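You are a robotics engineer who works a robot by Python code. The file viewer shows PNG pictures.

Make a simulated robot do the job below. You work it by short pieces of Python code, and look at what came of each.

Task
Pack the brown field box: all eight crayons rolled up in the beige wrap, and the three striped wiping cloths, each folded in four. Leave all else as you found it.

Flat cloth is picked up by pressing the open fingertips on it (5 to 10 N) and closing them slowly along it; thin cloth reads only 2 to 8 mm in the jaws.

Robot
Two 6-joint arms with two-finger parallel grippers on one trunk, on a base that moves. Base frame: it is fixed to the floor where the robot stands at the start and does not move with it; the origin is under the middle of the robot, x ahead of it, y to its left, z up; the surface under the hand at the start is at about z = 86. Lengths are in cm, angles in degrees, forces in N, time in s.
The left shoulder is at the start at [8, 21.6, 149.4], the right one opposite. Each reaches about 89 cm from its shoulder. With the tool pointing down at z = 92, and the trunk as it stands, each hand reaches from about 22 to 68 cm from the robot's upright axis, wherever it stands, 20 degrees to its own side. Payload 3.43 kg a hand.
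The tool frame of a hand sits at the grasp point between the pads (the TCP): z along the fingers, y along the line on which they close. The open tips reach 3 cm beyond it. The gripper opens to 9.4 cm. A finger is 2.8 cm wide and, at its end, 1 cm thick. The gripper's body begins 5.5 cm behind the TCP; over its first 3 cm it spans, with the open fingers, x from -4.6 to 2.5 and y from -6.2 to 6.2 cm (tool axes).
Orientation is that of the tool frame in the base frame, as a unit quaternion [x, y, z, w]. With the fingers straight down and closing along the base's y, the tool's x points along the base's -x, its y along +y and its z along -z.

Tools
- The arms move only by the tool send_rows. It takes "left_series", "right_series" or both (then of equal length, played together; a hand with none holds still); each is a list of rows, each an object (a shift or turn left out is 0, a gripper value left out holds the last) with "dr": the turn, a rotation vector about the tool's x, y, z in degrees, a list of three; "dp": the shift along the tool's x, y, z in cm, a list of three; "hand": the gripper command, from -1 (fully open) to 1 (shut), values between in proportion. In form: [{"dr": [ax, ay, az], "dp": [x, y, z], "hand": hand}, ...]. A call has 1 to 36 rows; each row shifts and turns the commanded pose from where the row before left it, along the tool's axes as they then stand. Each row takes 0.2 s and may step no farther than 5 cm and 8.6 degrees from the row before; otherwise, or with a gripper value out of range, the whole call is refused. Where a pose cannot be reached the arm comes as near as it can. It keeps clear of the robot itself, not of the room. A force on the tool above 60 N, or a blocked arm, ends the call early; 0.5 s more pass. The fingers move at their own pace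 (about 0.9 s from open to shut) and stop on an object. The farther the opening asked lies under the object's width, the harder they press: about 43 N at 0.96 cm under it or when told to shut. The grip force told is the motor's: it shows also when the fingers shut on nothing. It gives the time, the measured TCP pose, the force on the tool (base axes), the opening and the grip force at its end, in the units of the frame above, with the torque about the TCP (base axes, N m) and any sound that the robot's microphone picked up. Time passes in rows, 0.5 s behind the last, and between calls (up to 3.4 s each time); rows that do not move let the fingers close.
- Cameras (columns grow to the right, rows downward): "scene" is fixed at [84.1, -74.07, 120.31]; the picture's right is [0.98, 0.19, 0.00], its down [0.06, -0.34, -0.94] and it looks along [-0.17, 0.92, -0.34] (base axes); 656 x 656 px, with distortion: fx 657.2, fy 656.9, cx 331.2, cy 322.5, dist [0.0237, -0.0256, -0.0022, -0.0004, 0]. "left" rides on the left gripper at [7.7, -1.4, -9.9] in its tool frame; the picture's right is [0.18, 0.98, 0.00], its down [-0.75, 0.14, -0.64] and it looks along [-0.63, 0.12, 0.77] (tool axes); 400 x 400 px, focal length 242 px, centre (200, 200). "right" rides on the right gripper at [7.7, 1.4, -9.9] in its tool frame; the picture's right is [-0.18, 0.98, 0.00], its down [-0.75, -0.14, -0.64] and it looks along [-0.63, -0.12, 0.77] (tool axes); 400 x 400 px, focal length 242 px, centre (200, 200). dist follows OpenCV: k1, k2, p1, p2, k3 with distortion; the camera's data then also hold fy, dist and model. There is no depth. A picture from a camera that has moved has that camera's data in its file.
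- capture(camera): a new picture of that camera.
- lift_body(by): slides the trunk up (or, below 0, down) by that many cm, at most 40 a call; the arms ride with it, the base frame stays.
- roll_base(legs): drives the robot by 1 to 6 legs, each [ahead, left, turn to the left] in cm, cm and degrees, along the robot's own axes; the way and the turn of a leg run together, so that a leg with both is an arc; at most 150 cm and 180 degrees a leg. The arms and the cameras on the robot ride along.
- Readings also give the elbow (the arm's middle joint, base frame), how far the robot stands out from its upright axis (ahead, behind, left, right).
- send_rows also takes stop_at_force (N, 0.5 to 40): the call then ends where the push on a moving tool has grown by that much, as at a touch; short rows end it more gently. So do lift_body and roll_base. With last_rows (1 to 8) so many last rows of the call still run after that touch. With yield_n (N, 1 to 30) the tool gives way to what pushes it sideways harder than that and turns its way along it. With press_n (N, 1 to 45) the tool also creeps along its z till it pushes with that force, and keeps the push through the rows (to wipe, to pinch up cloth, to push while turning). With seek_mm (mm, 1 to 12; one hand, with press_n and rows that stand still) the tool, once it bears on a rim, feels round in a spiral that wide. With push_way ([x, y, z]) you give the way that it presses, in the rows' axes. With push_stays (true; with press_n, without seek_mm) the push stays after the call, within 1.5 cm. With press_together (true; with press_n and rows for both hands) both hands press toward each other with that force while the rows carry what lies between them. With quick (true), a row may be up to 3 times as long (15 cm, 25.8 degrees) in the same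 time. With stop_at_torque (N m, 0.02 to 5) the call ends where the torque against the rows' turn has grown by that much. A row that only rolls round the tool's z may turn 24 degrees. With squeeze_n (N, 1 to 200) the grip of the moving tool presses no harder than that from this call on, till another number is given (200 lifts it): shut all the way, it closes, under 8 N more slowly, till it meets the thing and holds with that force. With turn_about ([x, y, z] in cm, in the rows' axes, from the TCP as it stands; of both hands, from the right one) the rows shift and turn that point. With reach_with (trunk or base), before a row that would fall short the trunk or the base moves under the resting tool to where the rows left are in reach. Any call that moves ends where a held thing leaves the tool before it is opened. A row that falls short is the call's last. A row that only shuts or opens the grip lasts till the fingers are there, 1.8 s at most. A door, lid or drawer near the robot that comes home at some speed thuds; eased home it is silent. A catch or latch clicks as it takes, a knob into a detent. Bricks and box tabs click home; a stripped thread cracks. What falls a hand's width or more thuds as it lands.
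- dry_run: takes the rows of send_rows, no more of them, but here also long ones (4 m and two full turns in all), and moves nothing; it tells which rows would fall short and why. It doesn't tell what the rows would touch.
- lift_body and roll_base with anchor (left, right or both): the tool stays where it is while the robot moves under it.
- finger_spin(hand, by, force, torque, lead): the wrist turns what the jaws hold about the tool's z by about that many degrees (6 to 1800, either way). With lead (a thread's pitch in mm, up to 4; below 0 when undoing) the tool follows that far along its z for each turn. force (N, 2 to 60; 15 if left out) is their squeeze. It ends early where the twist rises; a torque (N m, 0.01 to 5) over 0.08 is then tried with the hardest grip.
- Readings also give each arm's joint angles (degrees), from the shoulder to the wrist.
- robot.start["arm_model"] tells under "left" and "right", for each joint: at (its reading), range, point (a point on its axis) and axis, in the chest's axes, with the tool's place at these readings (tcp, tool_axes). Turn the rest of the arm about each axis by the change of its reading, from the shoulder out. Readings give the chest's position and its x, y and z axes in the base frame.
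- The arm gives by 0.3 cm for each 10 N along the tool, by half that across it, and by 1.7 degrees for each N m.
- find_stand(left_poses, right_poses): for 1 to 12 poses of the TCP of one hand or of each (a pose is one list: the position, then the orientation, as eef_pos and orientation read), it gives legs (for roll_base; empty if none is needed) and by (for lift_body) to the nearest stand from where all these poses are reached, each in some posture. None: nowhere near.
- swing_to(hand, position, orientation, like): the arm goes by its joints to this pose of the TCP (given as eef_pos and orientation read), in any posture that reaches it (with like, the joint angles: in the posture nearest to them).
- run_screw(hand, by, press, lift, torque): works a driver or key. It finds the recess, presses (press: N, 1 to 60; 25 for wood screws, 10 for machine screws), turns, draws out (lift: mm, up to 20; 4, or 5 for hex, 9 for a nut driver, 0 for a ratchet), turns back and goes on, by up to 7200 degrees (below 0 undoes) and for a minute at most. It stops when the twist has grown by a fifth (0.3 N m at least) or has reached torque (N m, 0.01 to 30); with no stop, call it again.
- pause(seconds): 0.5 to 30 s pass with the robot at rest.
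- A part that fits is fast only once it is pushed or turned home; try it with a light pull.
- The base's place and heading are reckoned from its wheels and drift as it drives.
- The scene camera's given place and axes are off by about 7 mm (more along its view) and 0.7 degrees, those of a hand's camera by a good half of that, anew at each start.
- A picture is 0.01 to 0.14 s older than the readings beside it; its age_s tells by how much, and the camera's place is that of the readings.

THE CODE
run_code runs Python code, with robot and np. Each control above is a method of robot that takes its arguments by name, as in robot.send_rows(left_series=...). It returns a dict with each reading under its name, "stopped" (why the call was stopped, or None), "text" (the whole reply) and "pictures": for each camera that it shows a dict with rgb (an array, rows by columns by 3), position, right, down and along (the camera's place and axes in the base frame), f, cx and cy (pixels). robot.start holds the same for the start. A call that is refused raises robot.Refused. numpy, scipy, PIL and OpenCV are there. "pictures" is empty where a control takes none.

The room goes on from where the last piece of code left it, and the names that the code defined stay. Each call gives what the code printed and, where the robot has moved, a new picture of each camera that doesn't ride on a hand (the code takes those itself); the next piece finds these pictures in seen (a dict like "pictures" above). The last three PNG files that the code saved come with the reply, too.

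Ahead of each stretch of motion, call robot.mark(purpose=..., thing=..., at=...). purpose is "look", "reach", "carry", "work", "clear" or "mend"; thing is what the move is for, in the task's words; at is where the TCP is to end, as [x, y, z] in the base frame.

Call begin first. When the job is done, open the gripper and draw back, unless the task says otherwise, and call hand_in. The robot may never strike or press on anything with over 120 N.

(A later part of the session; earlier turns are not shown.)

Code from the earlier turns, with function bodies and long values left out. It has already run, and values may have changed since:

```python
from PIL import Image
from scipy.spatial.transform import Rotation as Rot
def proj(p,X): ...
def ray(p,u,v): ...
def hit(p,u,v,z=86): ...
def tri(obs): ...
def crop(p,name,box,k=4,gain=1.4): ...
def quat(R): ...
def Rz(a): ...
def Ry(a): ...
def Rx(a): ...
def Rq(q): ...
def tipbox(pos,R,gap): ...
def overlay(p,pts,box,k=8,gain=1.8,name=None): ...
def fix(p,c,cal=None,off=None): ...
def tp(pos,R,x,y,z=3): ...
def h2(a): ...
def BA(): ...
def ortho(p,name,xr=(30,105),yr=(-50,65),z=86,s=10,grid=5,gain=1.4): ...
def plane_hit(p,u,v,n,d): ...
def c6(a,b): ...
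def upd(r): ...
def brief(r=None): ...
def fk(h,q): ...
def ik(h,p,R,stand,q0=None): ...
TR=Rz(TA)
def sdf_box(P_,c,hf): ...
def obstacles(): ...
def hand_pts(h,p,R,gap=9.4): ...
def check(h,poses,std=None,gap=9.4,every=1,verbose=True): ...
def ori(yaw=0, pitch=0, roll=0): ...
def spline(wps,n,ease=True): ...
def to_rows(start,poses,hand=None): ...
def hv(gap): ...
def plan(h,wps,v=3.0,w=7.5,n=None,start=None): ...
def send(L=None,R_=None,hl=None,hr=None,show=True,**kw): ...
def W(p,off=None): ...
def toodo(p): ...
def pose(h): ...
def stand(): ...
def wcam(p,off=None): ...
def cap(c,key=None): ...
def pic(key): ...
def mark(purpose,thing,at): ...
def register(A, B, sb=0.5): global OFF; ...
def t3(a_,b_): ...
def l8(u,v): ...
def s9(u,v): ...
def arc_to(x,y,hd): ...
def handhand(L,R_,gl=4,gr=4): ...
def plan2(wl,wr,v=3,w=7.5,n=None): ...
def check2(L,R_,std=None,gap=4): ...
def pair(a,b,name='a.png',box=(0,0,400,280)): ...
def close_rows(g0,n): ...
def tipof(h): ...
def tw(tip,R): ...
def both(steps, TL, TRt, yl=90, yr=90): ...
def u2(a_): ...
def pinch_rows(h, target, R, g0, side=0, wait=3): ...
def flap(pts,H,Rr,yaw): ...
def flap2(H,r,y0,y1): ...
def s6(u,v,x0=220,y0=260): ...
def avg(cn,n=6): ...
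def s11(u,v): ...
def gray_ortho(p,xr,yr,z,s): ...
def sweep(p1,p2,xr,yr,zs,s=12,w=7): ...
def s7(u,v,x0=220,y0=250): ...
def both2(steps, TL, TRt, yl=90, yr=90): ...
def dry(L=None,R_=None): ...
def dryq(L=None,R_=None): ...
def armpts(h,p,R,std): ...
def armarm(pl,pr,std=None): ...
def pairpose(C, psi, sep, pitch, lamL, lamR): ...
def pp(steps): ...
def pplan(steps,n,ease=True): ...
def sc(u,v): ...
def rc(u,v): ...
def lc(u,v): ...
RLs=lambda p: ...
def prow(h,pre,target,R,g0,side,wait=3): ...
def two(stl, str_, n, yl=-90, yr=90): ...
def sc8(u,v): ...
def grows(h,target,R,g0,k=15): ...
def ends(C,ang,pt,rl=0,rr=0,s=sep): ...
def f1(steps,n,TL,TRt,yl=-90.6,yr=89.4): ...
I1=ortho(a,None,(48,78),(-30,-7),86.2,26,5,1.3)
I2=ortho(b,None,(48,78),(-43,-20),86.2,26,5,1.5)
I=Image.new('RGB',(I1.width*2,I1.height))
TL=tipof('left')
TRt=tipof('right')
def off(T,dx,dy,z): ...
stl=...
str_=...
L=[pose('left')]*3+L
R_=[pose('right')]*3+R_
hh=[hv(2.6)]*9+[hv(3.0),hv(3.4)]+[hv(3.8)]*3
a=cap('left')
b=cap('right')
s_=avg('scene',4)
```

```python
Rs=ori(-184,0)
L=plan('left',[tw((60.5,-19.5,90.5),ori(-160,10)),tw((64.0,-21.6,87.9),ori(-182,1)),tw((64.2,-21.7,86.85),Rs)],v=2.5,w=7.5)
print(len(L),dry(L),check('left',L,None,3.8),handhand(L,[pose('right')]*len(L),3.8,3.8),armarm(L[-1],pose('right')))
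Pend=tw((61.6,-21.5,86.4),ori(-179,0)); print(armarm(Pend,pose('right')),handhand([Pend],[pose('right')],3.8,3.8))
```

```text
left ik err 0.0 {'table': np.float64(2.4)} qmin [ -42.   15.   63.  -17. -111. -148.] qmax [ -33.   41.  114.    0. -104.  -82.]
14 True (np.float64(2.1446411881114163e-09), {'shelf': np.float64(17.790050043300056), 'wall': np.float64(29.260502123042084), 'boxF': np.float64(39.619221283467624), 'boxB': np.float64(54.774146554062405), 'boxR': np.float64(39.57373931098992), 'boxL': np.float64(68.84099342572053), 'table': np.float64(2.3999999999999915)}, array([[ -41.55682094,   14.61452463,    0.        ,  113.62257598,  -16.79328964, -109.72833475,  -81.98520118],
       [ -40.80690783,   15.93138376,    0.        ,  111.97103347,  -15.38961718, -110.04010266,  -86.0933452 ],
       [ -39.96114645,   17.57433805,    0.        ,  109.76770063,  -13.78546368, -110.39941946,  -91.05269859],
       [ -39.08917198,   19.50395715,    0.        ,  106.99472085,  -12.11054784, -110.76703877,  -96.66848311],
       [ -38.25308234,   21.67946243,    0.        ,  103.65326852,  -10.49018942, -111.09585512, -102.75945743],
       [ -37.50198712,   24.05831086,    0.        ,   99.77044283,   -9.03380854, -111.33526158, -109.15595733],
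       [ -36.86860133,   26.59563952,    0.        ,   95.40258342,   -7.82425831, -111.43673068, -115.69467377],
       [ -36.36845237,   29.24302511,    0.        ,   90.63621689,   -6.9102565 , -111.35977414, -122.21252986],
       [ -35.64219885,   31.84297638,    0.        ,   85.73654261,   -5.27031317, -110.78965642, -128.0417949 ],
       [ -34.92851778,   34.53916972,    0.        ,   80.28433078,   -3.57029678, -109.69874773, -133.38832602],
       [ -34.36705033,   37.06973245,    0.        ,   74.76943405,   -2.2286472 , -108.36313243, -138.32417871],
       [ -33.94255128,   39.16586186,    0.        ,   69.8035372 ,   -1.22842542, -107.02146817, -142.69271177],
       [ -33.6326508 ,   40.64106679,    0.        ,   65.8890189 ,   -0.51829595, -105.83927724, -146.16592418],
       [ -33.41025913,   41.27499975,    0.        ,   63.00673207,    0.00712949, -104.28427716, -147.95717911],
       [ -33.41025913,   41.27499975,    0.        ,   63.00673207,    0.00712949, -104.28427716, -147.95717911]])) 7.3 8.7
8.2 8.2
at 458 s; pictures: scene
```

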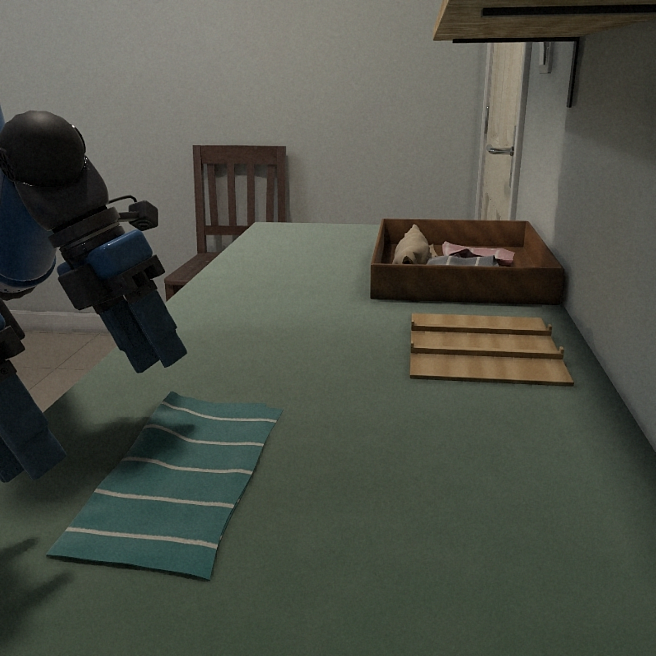

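```python
mark('reach','teal wiping cloth',L[-1][0])
r=send(L,None)
Pend=tw((61.75,-21.35,86.45),ori(-179.5,0))
mark('work','teal wiping cloth',Pend[0])
p0=pose('left'); P1=tw((*tipof('left')[:2],86.45),Rs)
ps=[P1]*4+spline([P1,Pend],6)
r=upd(robot.send_rows(left_series=to_rows(p0,ps),press_n=4)); brief(r)
print(tipof('left'))
a=cap('left'); crop(a,'a.png',(0,0,400,400),2,1.3)
s_=avg('scene',4); crop(s_,'b.png',(0,360,330,620),4,1.3)
ortho(s_,'c.png',(48,78),(-43,-7),86.2,26,5,1.4)
```

```text
t 461.2 stopped None base [7.47, -11.19, 0.6] chest z 130.88
  left [64.28, -21.14, 89.83] ypr [179.2  -0.6  -0.1] F [-0.8, -0.3, -0.3] gap 3.74 grip 0.0 q [-33.4, 41.7, 0.0, 62.3, 0.2, -104.5, -148.1]
  right [51.94, -35.58, 94.72] ypr [ 70.7 -10.5 -24. ] F [0.3, -1.7, 1.2] gap 3.82 grip 0.0 q [7.8, -3.5, 0.0, 135.9, 4.6, -106.6, -73.1]
  >> ["left joints allow a turn about the tool's z of: [20.0, -320.0]"]
t 463.7 stopped None base [7.47, -11.19, 0.6] chest z 130.87
  left [61.76, -20.75, 89.23] ypr [-176.     0.7    0.3] F [0.4, -0.1, 3.2] gap 3.74 grip 0.1 q [-34.6, 36.3, 0.0, 71.0, -0.3, -106.6, -142.2]
  right [51.93, -35.58, 94.72] ypr [ 70.7 -10.5 -24. ] F [0.5, -1.6, 0.8] gap 3.82 grip 0.1 q [7.8, -3.5, 0.0, 135.9, 4.6, -106.6, -73.1]
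  >> ["left joints allow a turn about the tool's z of: [30.0, -310.0]"]
[ 61.74182604 -21.39014522  86.23024018]
at 464 s; pictures: scene, a.png, b.png, c.png
```

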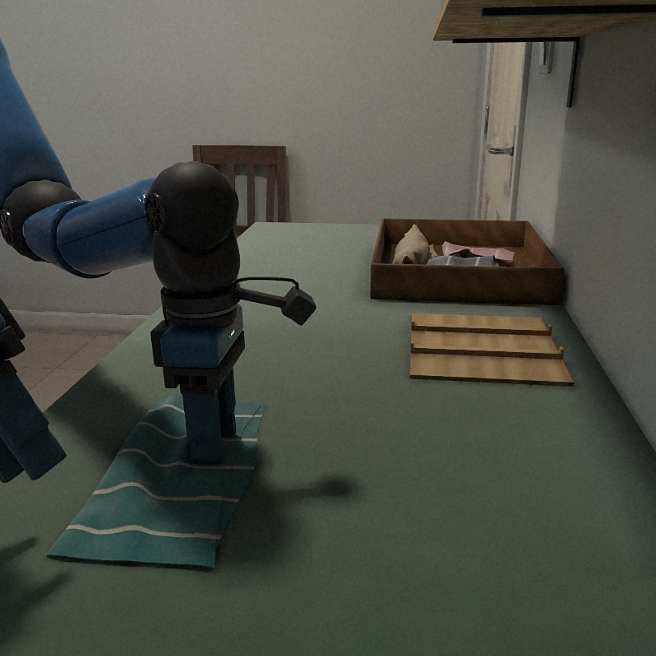

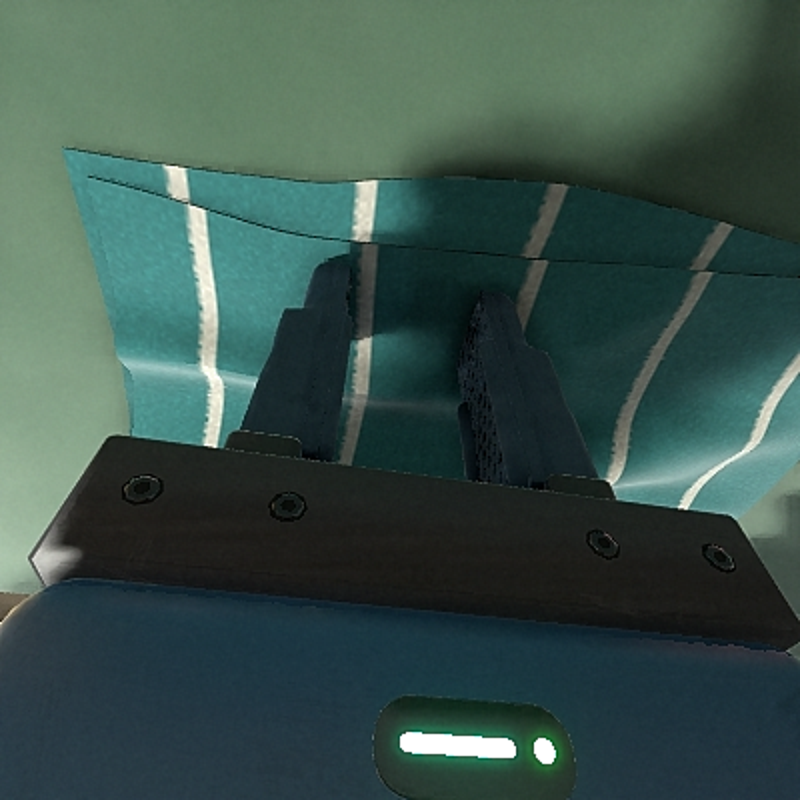

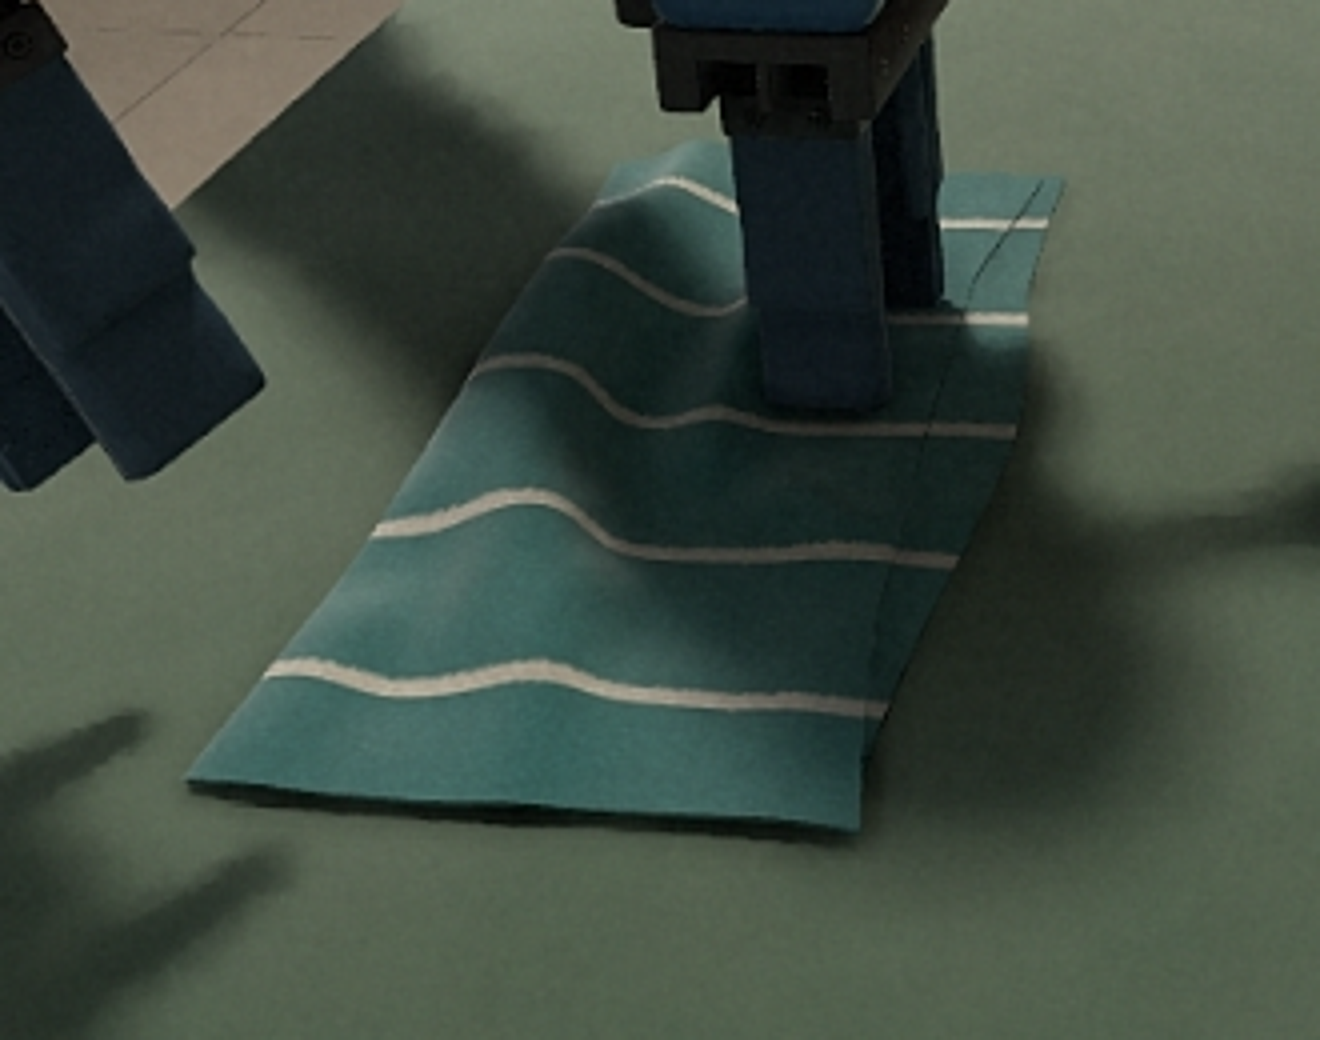

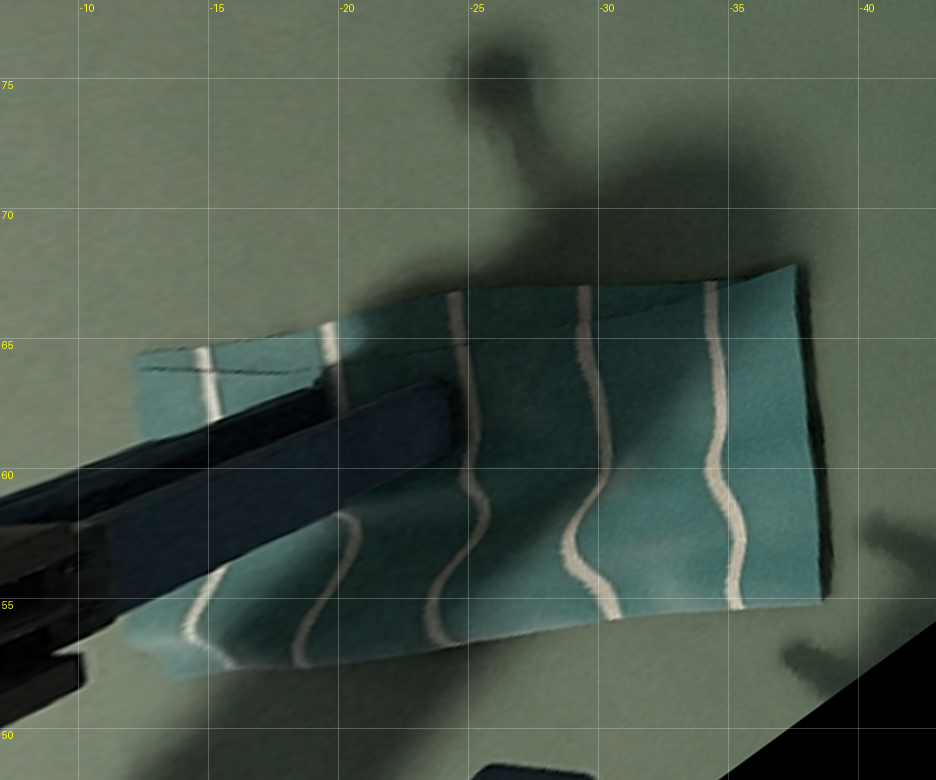

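```python
a=avg('left',3); b=avg('right',3)
I1=ortho(a,None,(50,72),(-38,-10),86.15,26,2,1.6); I2=ortho(b,None,(50,72),(-40,-12),86.3,26,2,1.5)
I=Image.new('RGB',(I1.width*2,I1.height)); I.paste(I1,(0,0)); I.paste(I2,(I1.width,0)); I.save('a.png')
crop(b,'b.png',(60,60,300,290),5,1.5)
print([hit(s_,470/4,360+380/4,z).round(2) for z in (86,86.5,87,87.5)])
print('lower stripe end',hit(s_,1015/4,360+432/4,86.05),hit(a,557/2,184/2,86.05))
print('top stripe end',hit(s_,928/4,360+430/4,86.2),hit(a,540/2,260/2,86.2))
```

```text
[array([ 53.09, -24.4 ,  86.  ]), array([ 53.54, -25.13,  86.5 ]), array([ 53.99, -25.86,  87.  ]), array([ 54.44, -26.59,  87.5 ])]
lower stripe end [ 66.66975111 -24.24418607  86.05      ] [ 66.42543716 -24.20476272  86.05      ]
top stripe end [ 64.74035201 -24.75037837  86.2       ] [ 64.45917736 -24.62209853  86.2       ]
at 464 s; pictures: a.png, b.png
```

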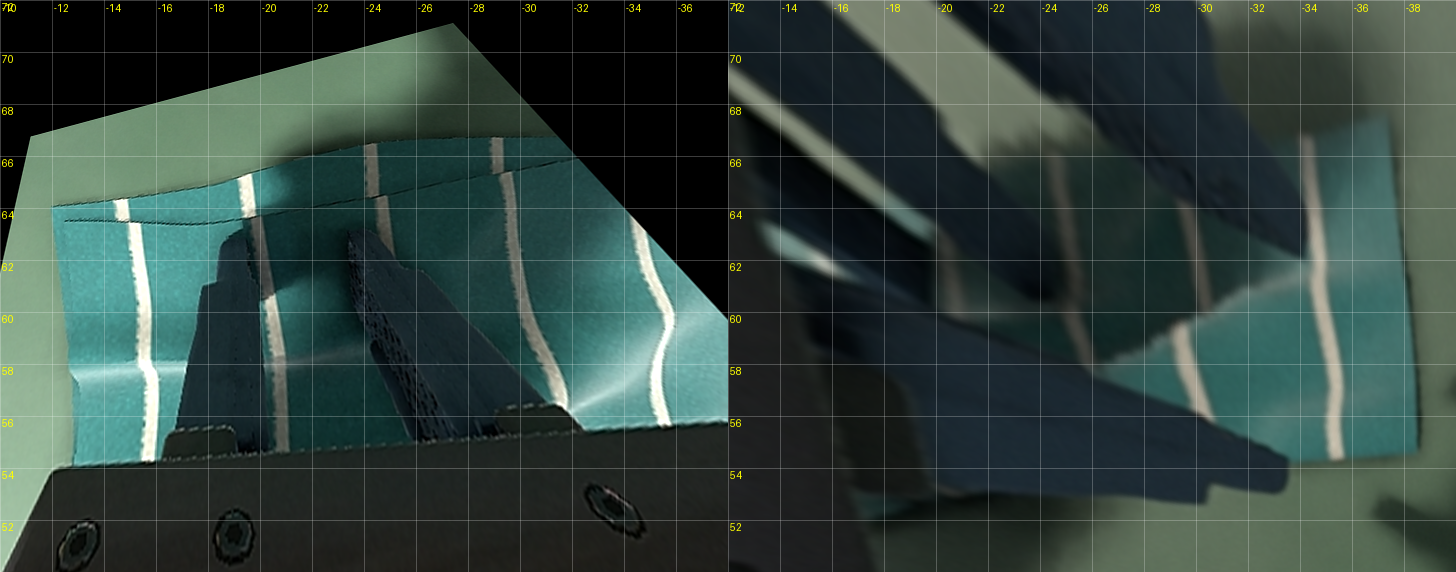

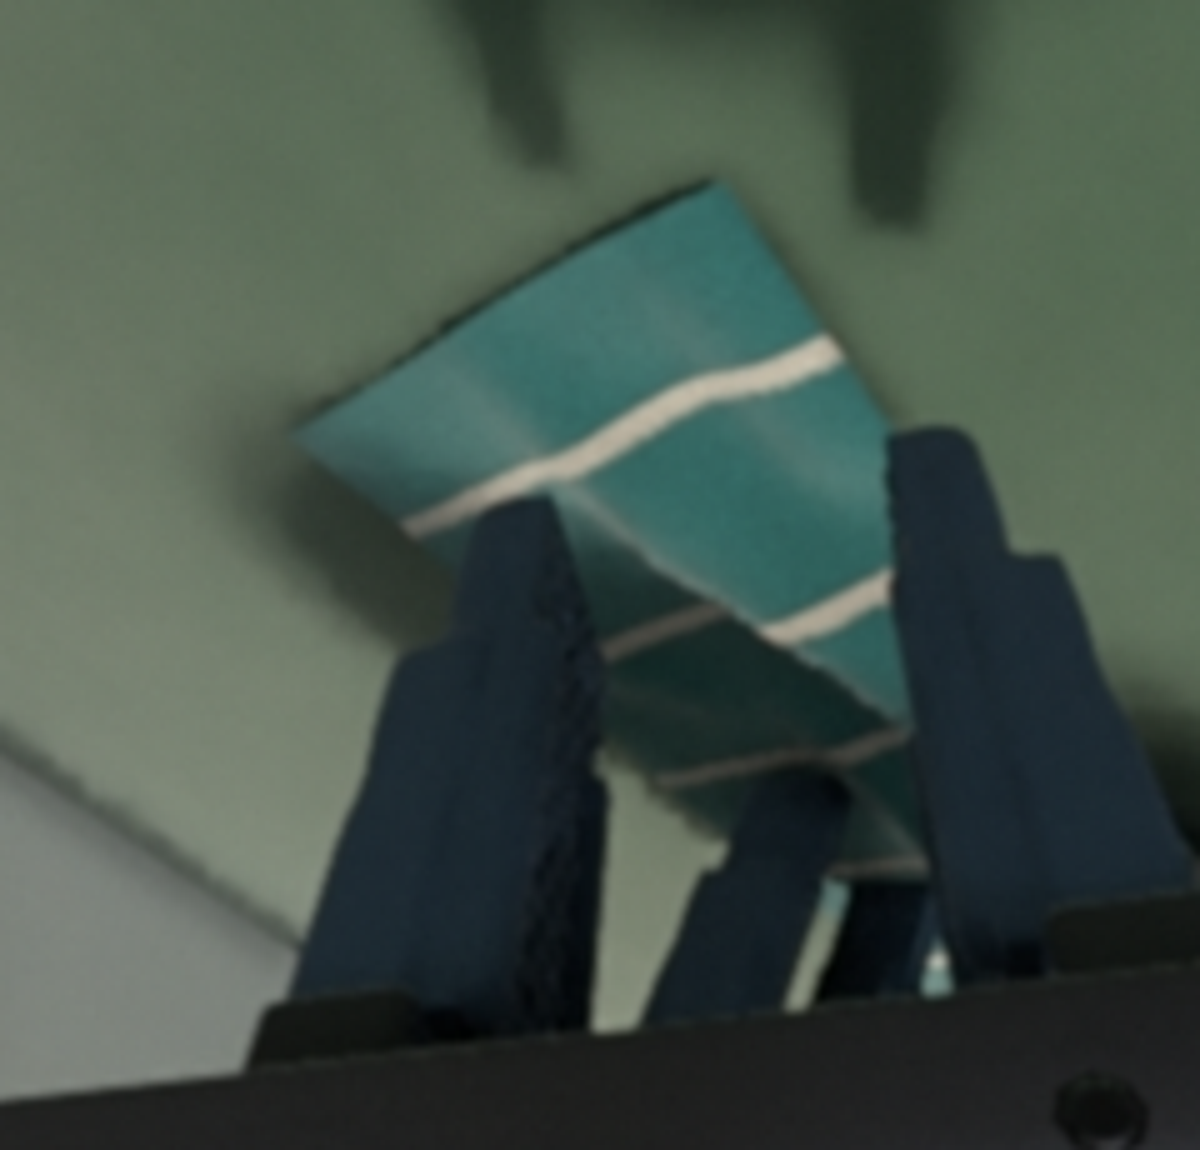

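```python
RL2=ori(-178,-5); RR2=ori(2,14)
TLt=np.array([64.65,-24.5,86.25]); TRt2=np.array([55.35,-25.5,86.58])
t0=tipof('left')
wl=[tw((t0[0]+.2,t0[1]-.1,87.7),ori(-179.3,-.5)),tw((63.6,-23.4,88.0),ori(-178.5,-3)),tw((*TLt[:2],87.0),RL2)]
wr=[tw((53.9,-30.5,91.3),ori(28,21)),tw((55.2,-26.0,89.6),ori(4,16)),tw((*TRt2[:2],88.7),RR2)]
L,R_=plan2(wl,wr,2.5,7.5)
print(dry(L,R_),check2(L,R_,gap=3.8),armarm(L[-1],R_[-1]),armarm(tw(TLt,RL2),tw(TRt2,RR2)),handhand([tw(TLt,RL2)],[tw(TRt2,RR2)],3.8,3.8))
```

```text
left ik err 0.0 {'table': np.float64(2.2)} qmin [ -35.   37.   48.   -0. -109. -142.] qmax [ -34.   49.   71.    3. -101. -141.]
right ik err 0.0 {'table': np.float64(3.8)} qmin [ -12.   -3.  121.   -3. -113.  -69.] qmax [   7.    6.  136.    4. -107.    6.]
rows 12 hand-hand 3.4
True (np.float64(3.7499525721261883e-11), np.float64(3.4)) 1.6 1.5 3.2
at 464 s; pictures: scene
```

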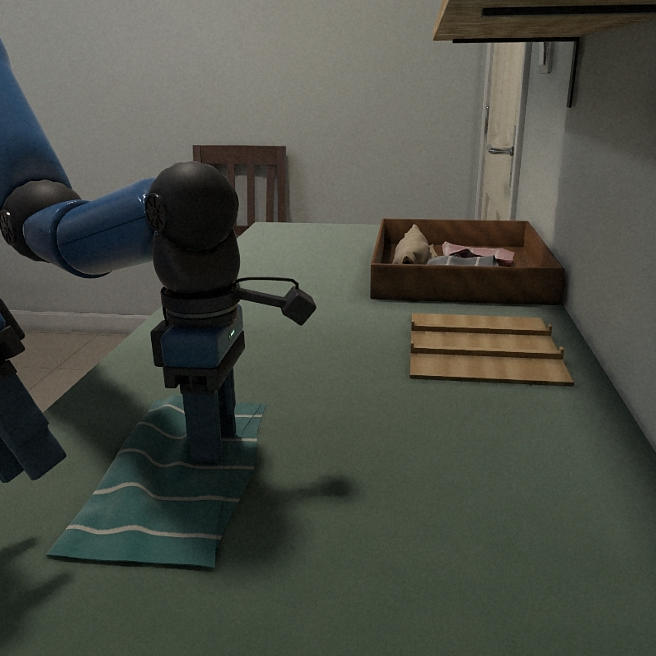

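```python
print([armarm(l,r_) for l,r_ in zip(L,R_)])
C0=(TLt+TRt2)/2; sep=np.linalg.norm((TLt-TRt2)[:2]); print(C0,sep)
pl,pr=pairpose(C0,-178,sep,0,5,14); print(pl[0],tw(TLt,RL2)[0],pr[0],tw(TRt2,RR2)[0]); print(np.degrees(Rot.from_matrix(pl[1].T@RL2).magnitude()),np.degrees(Rot.from_matrix(pr[1].T@RR2).magnitude()))
st=[(C0,-178,sep,0,5,14),((C0[0]+.3,C0[1],90.5),-172,sep,6,8,11),((C0[0]+1.2,C0[1]+.8,95.8),-152,sep,16,9,9),((C0[0]+2.5,C0[1]+2.5,101),-122,sep,29,9,9),((C0[0]+4,C0[1]+5,105.3),-90,sep,42,9,9)]
L2,R2=pplan(st,18)
print(check2(L2,R2,gap=.3),[armarm(l,r_) for l,r_ in zip(L2,R2)])
print(dry([L[-1],tw(TLt,RL2)]+L2,[R_[-1],tw(TRt2,RR2)]+R2))
```

```text
[np.float64(8.0), np.float64(7.6), np.float64(7.2), np.float64(6.7), np.float64(6.0), np.float64(5.4), np.float64(4.7), np.float64(4.0), np.float64(3.4), np.float64(2.7), np.float64(2.1), np.float64(1.6)]
[ 60.    -25.     86.415] 9.353608929178089
[ 64.91385475 -24.50953209  89.40358409] [ 64.91092223 -24.48312692  89.23858409] [ 54.62414248 -25.53658192  89.32588718] [ 54.62574709 -25.54683534  89.49088718]
0.17446870829751202 0.4874529925014612
left ik err 0.0 {'table': np.float64(2.8)} qmin [ -35.   24.   49.  -17. -112. -140.] qmax [ -33.   49.  120.    3. -102.  -66.]
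right ik err 0.05 {'table': np.float64(2.5)} qmin [ -11.    4.  120.   -2. -115.  -85.] qmax [  -4.   17.  134.    8. -106.    5.]
rows 18 hand-hand 2.9
(np.float64(0.04657299202712826), np.float64(2.9)) [np.float64(1.9), np.float64(2.3), np.float64(2.8), np.float64(3.0), np.float64(3.3), np.float64(3.3), np.float64(3.2), np.float64(3.1), np.float64(3.1), np.float64(3.1), np.float64(3.1), np.float64(3.2), np.float64(3.3), np.float64(3.3), np.float64(3.1), np.float64(3.0), np.float64(2.9), np.float64(2.9)]
True
at 464 s; pictures: scene
```

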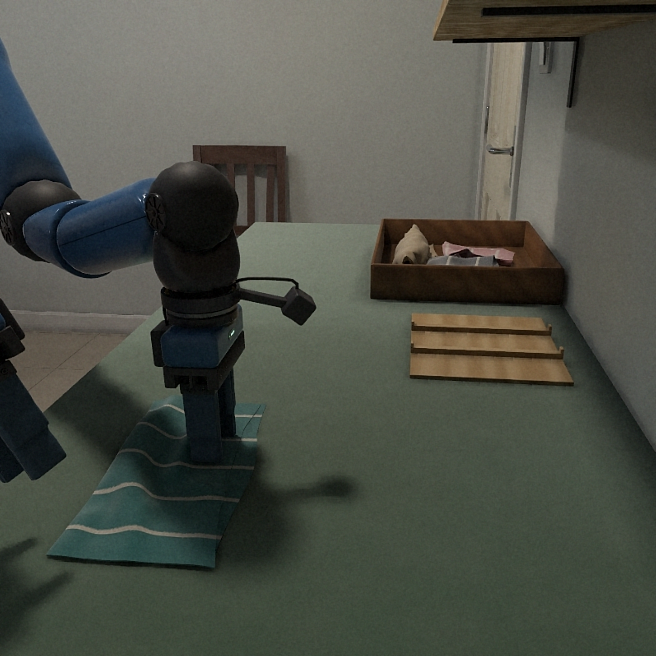

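```python
mark('reach','teal wiping cloth',R_[-1][0])
r=send(L,R_)
print(tipof('left'),tipof('right'))
a=avg('left',2); b=avg('right',2); s_=avg('scene',3)
A=overlay(a,tipbox(*tw(TLt,RL2),3.75),(100,70,320,230),4,1.8); B=overlay(b,tipbox(*tw(TRt2,RR2),3.8),(100,70,320,230),4,2.0)
I=Image.new('RGB',(A.width*2,A.height)); I.paste(A,(0,0)); I.paste(B,(A.width,0)); I.save('a.png')
crop(s_,'b.png',(0,360,330,620),4,1.5)
I1=ortho(a,None,(50,72),(-36,-14),86.15,30,2,1.7); I2=ortho(b,None,(50,72),(-36,-14),86.4,30,2,1.9)
I=Image.new('RGB',(I1.width*2,I1.height)); I.paste(I1,(0,0)); I.paste(I2,(I1.width,0)); I.save('c.png')
```

```text
t 466.6 stopped None base [7.47, -11.19, 0.6] chest z 130.88
  left [64.92, -23.84, 89.85] ypr [-174.8   -5.4   -0.4] F [-1.0, -1.0, -0.2] gap 3.74 grip 0.0 q [-34.2, 49.6, 0.0, 47.2, 3.1, -101.2, -140.8]
  right [54.68, -24.81, 91.67] ypr [  5.2 -13.9  -0.4] F [0.6, -0.8, 1.9] gap 3.82 grip 0.0 q [-11.8, 5.9, 0.0, 121.6, -2.3, -113.7, 6.1]
  >> ["left joints allow a turn about the tool's z of: [30.0, -310.0]", "right joints allow a turn about the tool's z of: [80.0, -170.0]"]
[ 64.60171547 -24.45949248  86.86325683] [ 55.36799042 -25.43208778  88.75780555]
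at 467 s; pictures: scene, a.png, b.png, c.png
```

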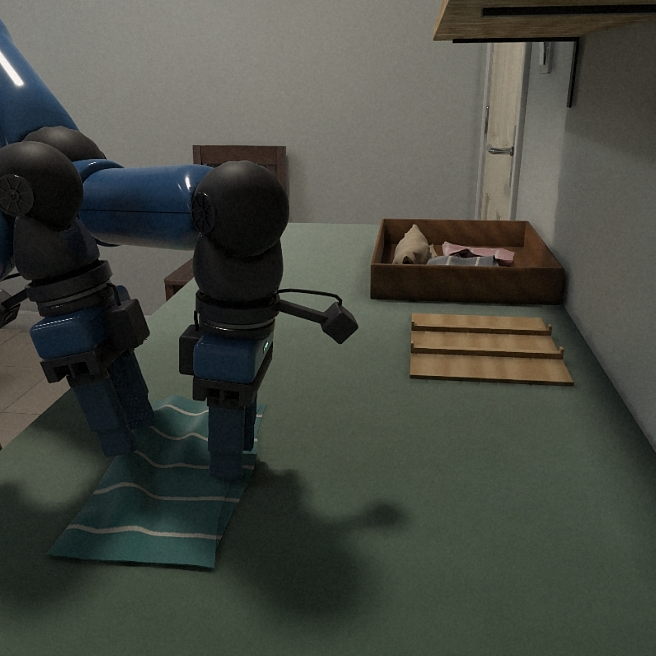

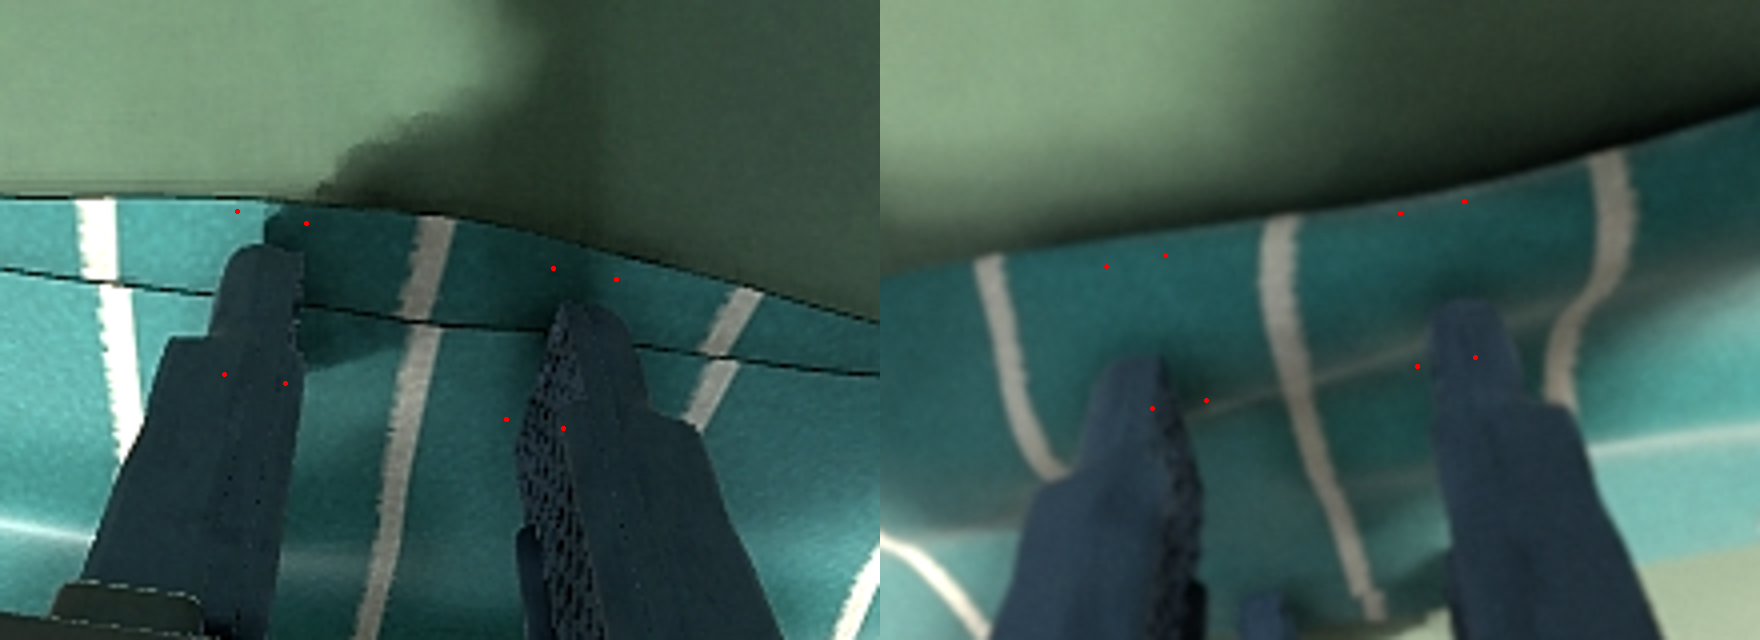

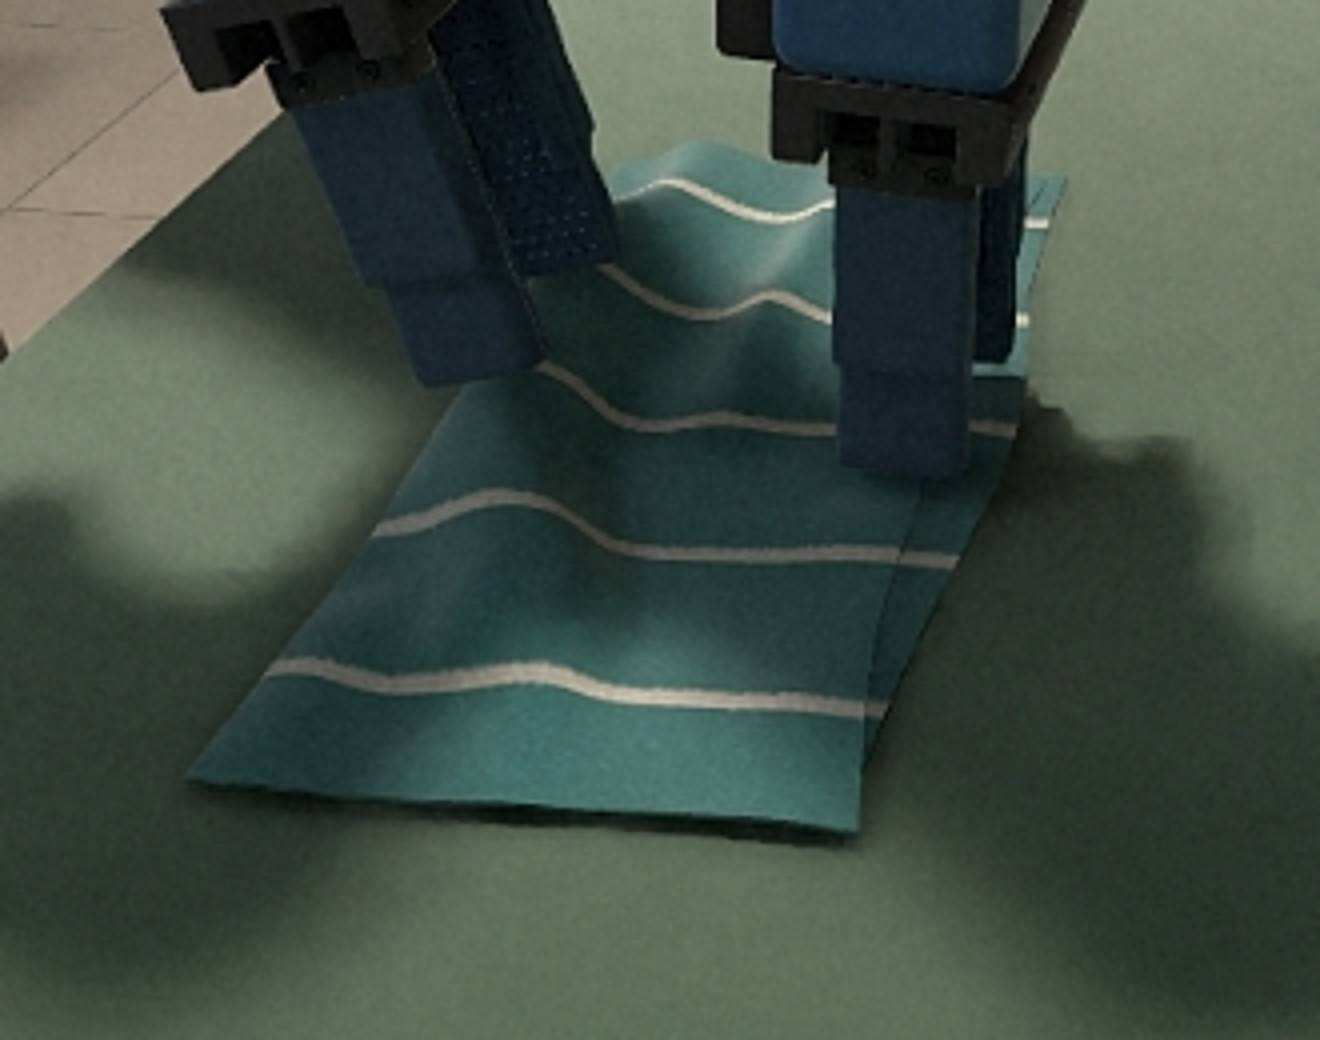

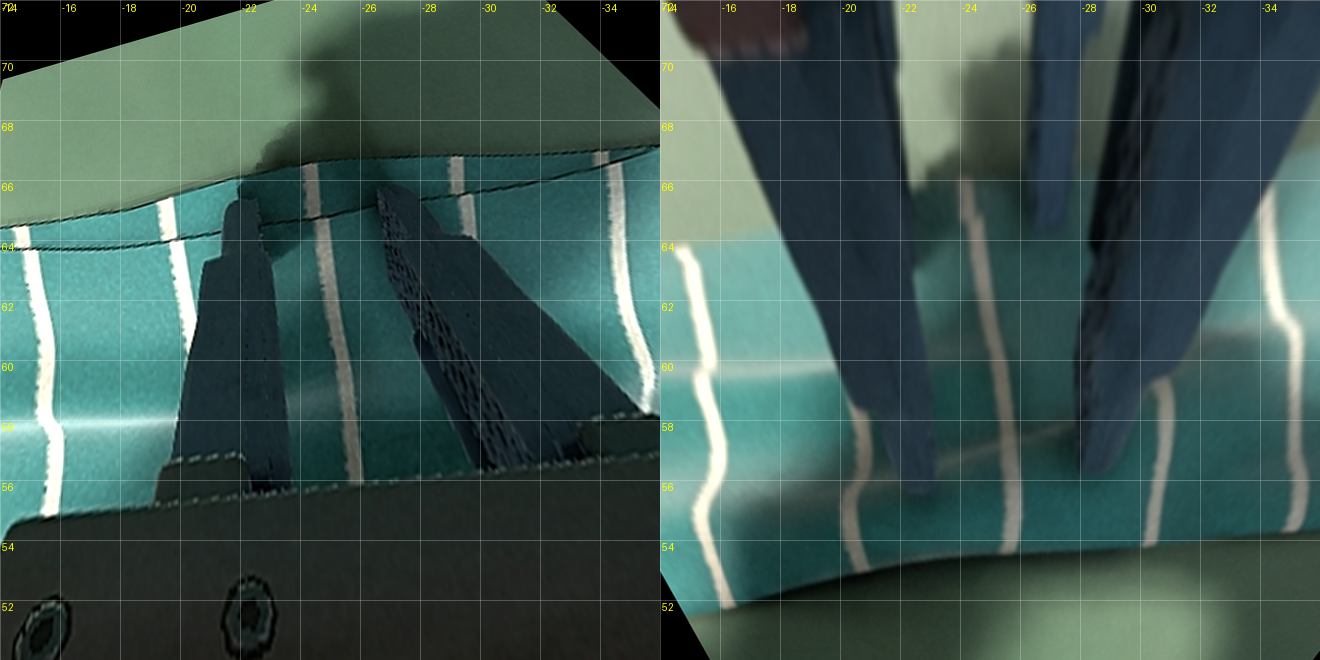

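```python
TLt=np.array([64.75,-24.45,86.25]); TRt2=np.array([55.2,-25.55,86.58])
mark('reach','teal wiping cloth',tw(TRt2,RR2)[0])
rl=prow('left',[tw((*TLt[:2],86.4),RL2)],tw(TLt,RL2)[0],RL2,3.78,0,wait=6)
rr=prow('right',[tw((*TRt2[:2],87.5),RR2)],tw(TRt2,RR2)[0],RR2,3.78,0,wait=6)
r=upd(robot.send_rows(left_series=rl,right_series=rr,press_n=7.5)); brief(r)
print(tipof('left'),tipof('right'))
a=cap('left'); b=cap('right'); pair(a,b,'a.png',(0,0,400,300))
s_=avg('scene',3); crop(s_,'b.png',(0,360,330,620),4,1.5)
```

```text
t 472.0 stopped None base [7.47, -11.19, 0.6] chest z 130.88
  left [65.05, -23.89, 89.24] ypr [-174.6   -4.9    0.2] F [-1.9, -1.0, 9.6] gap 0.31 grip 23.0 q [-34.1, 49.7, 0.0, 45.7, 3.2, -99.2, -140.8]
  right [54.55, -24.94, 89.42] ypr [  5.4 -14.2  -0.3] F [2.7, 0.1, 8.4] gap 0.22 grip 21.7 q [-11.5, 3.9, 0.0, 119.2, -2.1, -109.2, 6.0]
  >> ["left joints allow a turn about the tool's z of: [30.0, -310.0]", "right joints allow a turn about the tool's z of: [160.0, -170.0]"]
[ 64.75747817 -24.53796071  86.25118913] [ 55.25636591 -25.55519803  86.5123486 ]
at 472 s; pictures: scene, a.png, b.png
```

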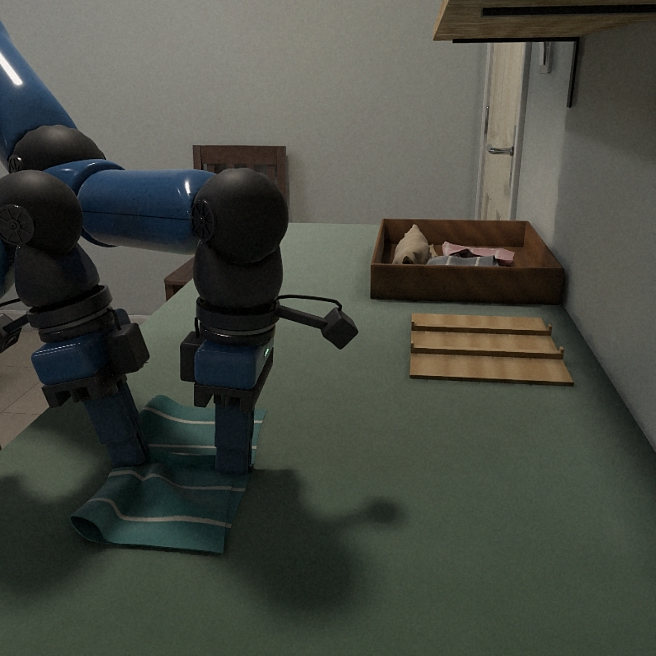

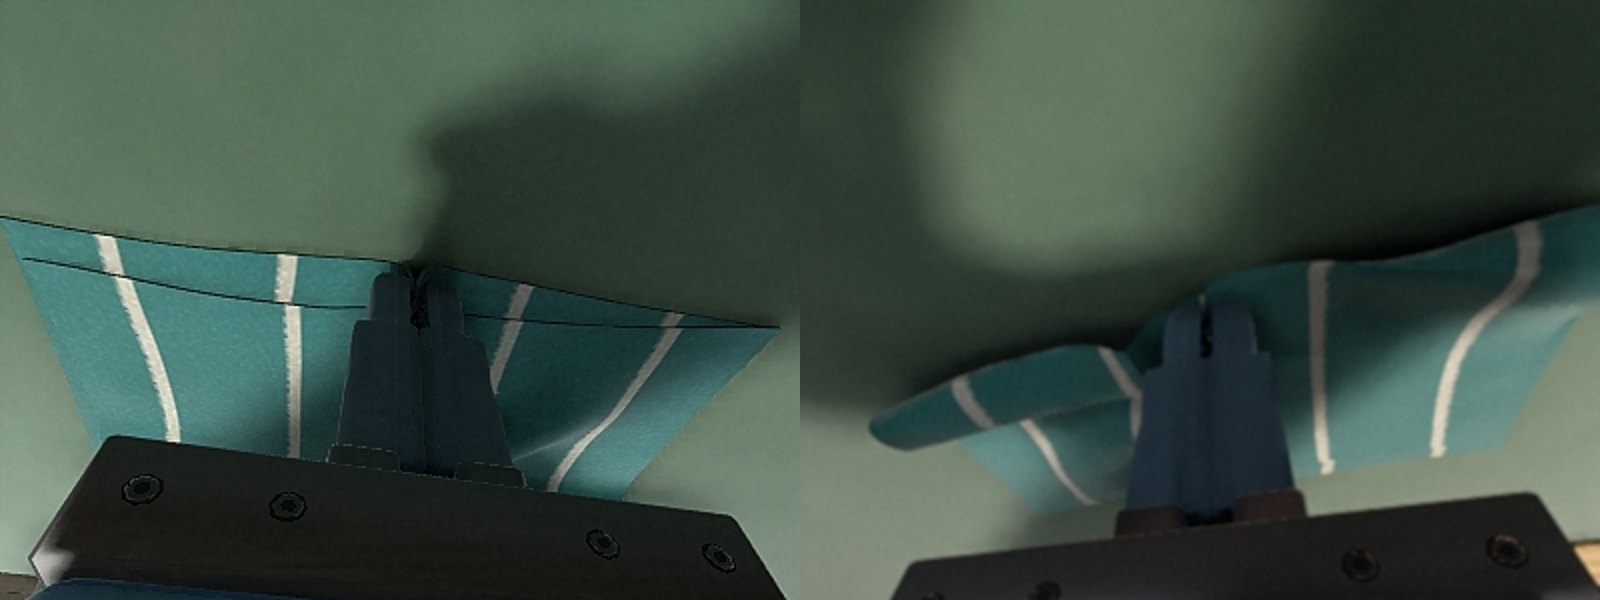

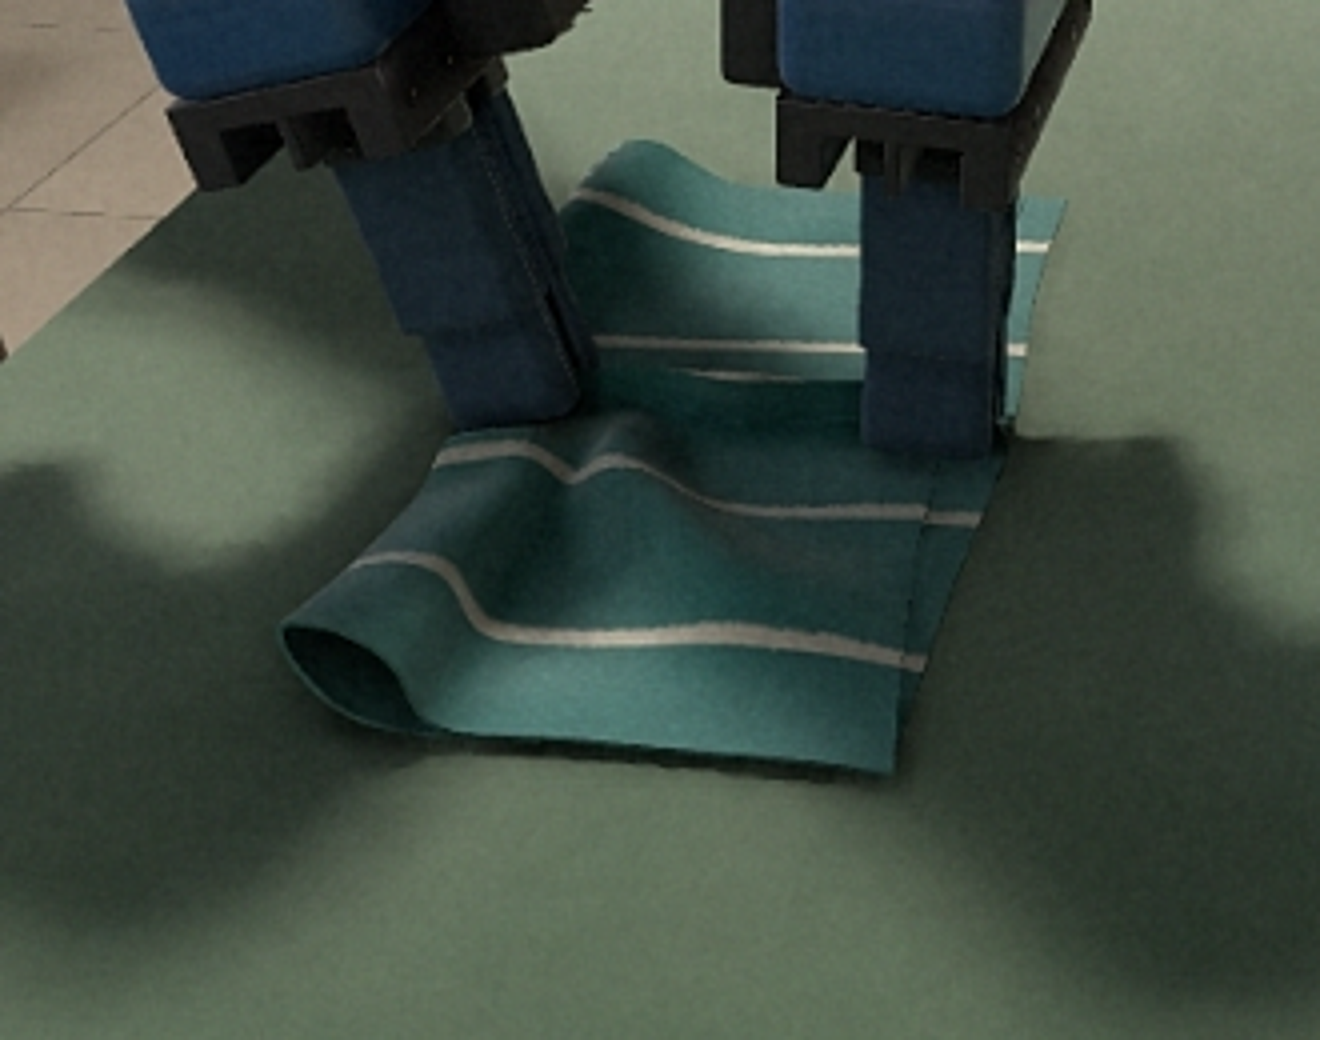

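```python
tl,tr_=tipof('left'),tipof('right'); C0=(tl+tr_)/2; sep=np.linalg.norm((tl-tr_)[:2]); print(C0,sep)
st=[(C0,-177.7,sep,0,5,14),((C0[0]+.1,C0[1],90.5),-176,sep+.1,5,7.5,12.5),((C0[0]+.8,C0[1]+.5,95.8),-160,sep+.2,16,9,9),((C0[0]+2.2,C0[1]+2.8,101),-126,sep+.2,30,9,9),((C0[0]+4,C0[1]+8,105.8),-90,sep+.2,43,9,9)]
L,R_=pplan(st,20)
print(check2(L,R_,gap=.3),min(armarm(l,r_) for l,r_ in zip(L,R_)),dry(L,R_))
print([max(np.linalg.norm(x['dr']) for x in to_rows(pose(h),P)) for h,P in(('left',L),('right',R_))], to_rows(pose('left'),L)[0],to_rows(pose('right'),R_)[0])
```

```text
[ 60.00692204 -25.04657937  86.38176886] 9.555412386599931
left ik err 0.0 {'table': np.float64(2.9)} qmin [ -35.   22.   48.  -15. -112. -140.] qmax [ -31.   50.  123.    3. -101.  -69.]
right ik err 0.04 {'table': np.float64(2.6)} qmin [ -11.    4.  121.   -2. -115.  -83.] qmax [  -5.   18.  136.    7. -105.    5.]
rows 20 hand-hand 3.3
(np.float64(0.03765882432883638), np.float64(3.3)) 2.0 True
[np.float64(7.786466172147671), np.float64(7.786450555933686)] {'dp': [-0.0997, 0.0118, -1.2029], 'dr': [0.1441, 0.3648, -0.405]} {'dp': [-0.1995, -0.028, -0.9159], 'dr': [-0.386, -0.5595, -0.4349]}
at 472 s; pictures: scene
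```

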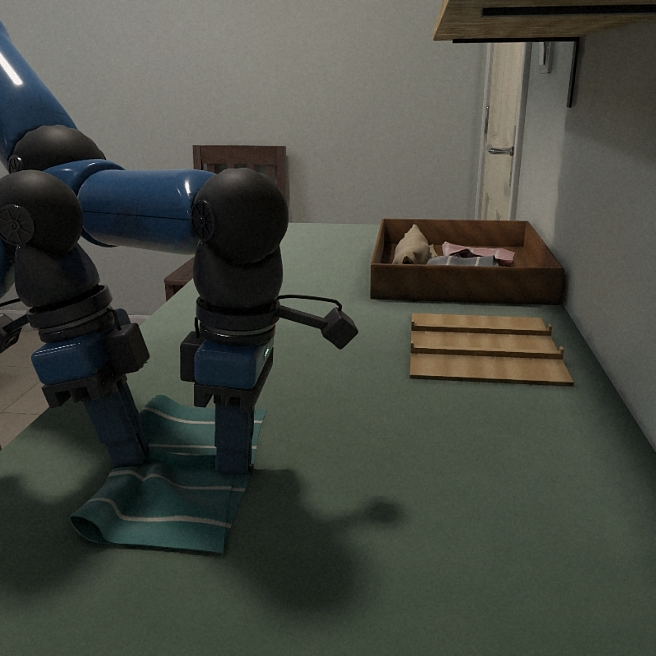

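```python
mark('work','teal wiping cloth',L[-1][0])
r=send(L,R_)
print(tipof('left'),tipof('right'))
a=cap('left'); b=cap('right'); pair(a,b,'a.png',(0,0,400,400))
s_=avg('scene',3); crop(s_,'b.png',(100,150,400,480),4,1.6)
```

```text
t 476.5 stopped None base [7.47, -11.19, 0.6] chest z 130.87
  left [61.7, -11.26, 107.56] ypr [-92.8  -6.1  43.3] F [0.4, -2.2, -1.2] gap 0.31 grip 22.8 q [-31.5, 21.4, 0.0, 123.6, -15.0, -103.0, -68.6]
  right [62.51, -21.81, 107.51] ypr [ 99.3  -6.4 -42.8] F [1.4, -1.2, -0.2] gap 0.22 grip 21.9 q [-11.0, 17.2, 0.0, 131.2, 3.2, -105.3, -83.0]
  >> ["left joints allow a turn about the tool's z of: [100.0, -240.0]", "right joints allow a turn about the tool's z of: [250.0, -90.0]"]
[ 63.63617907 -12.21152615 105.38974154] [ 64.42905849 -21.851819   105.32175471]
at 477 s; pictures: scene, a.png, b.png
```

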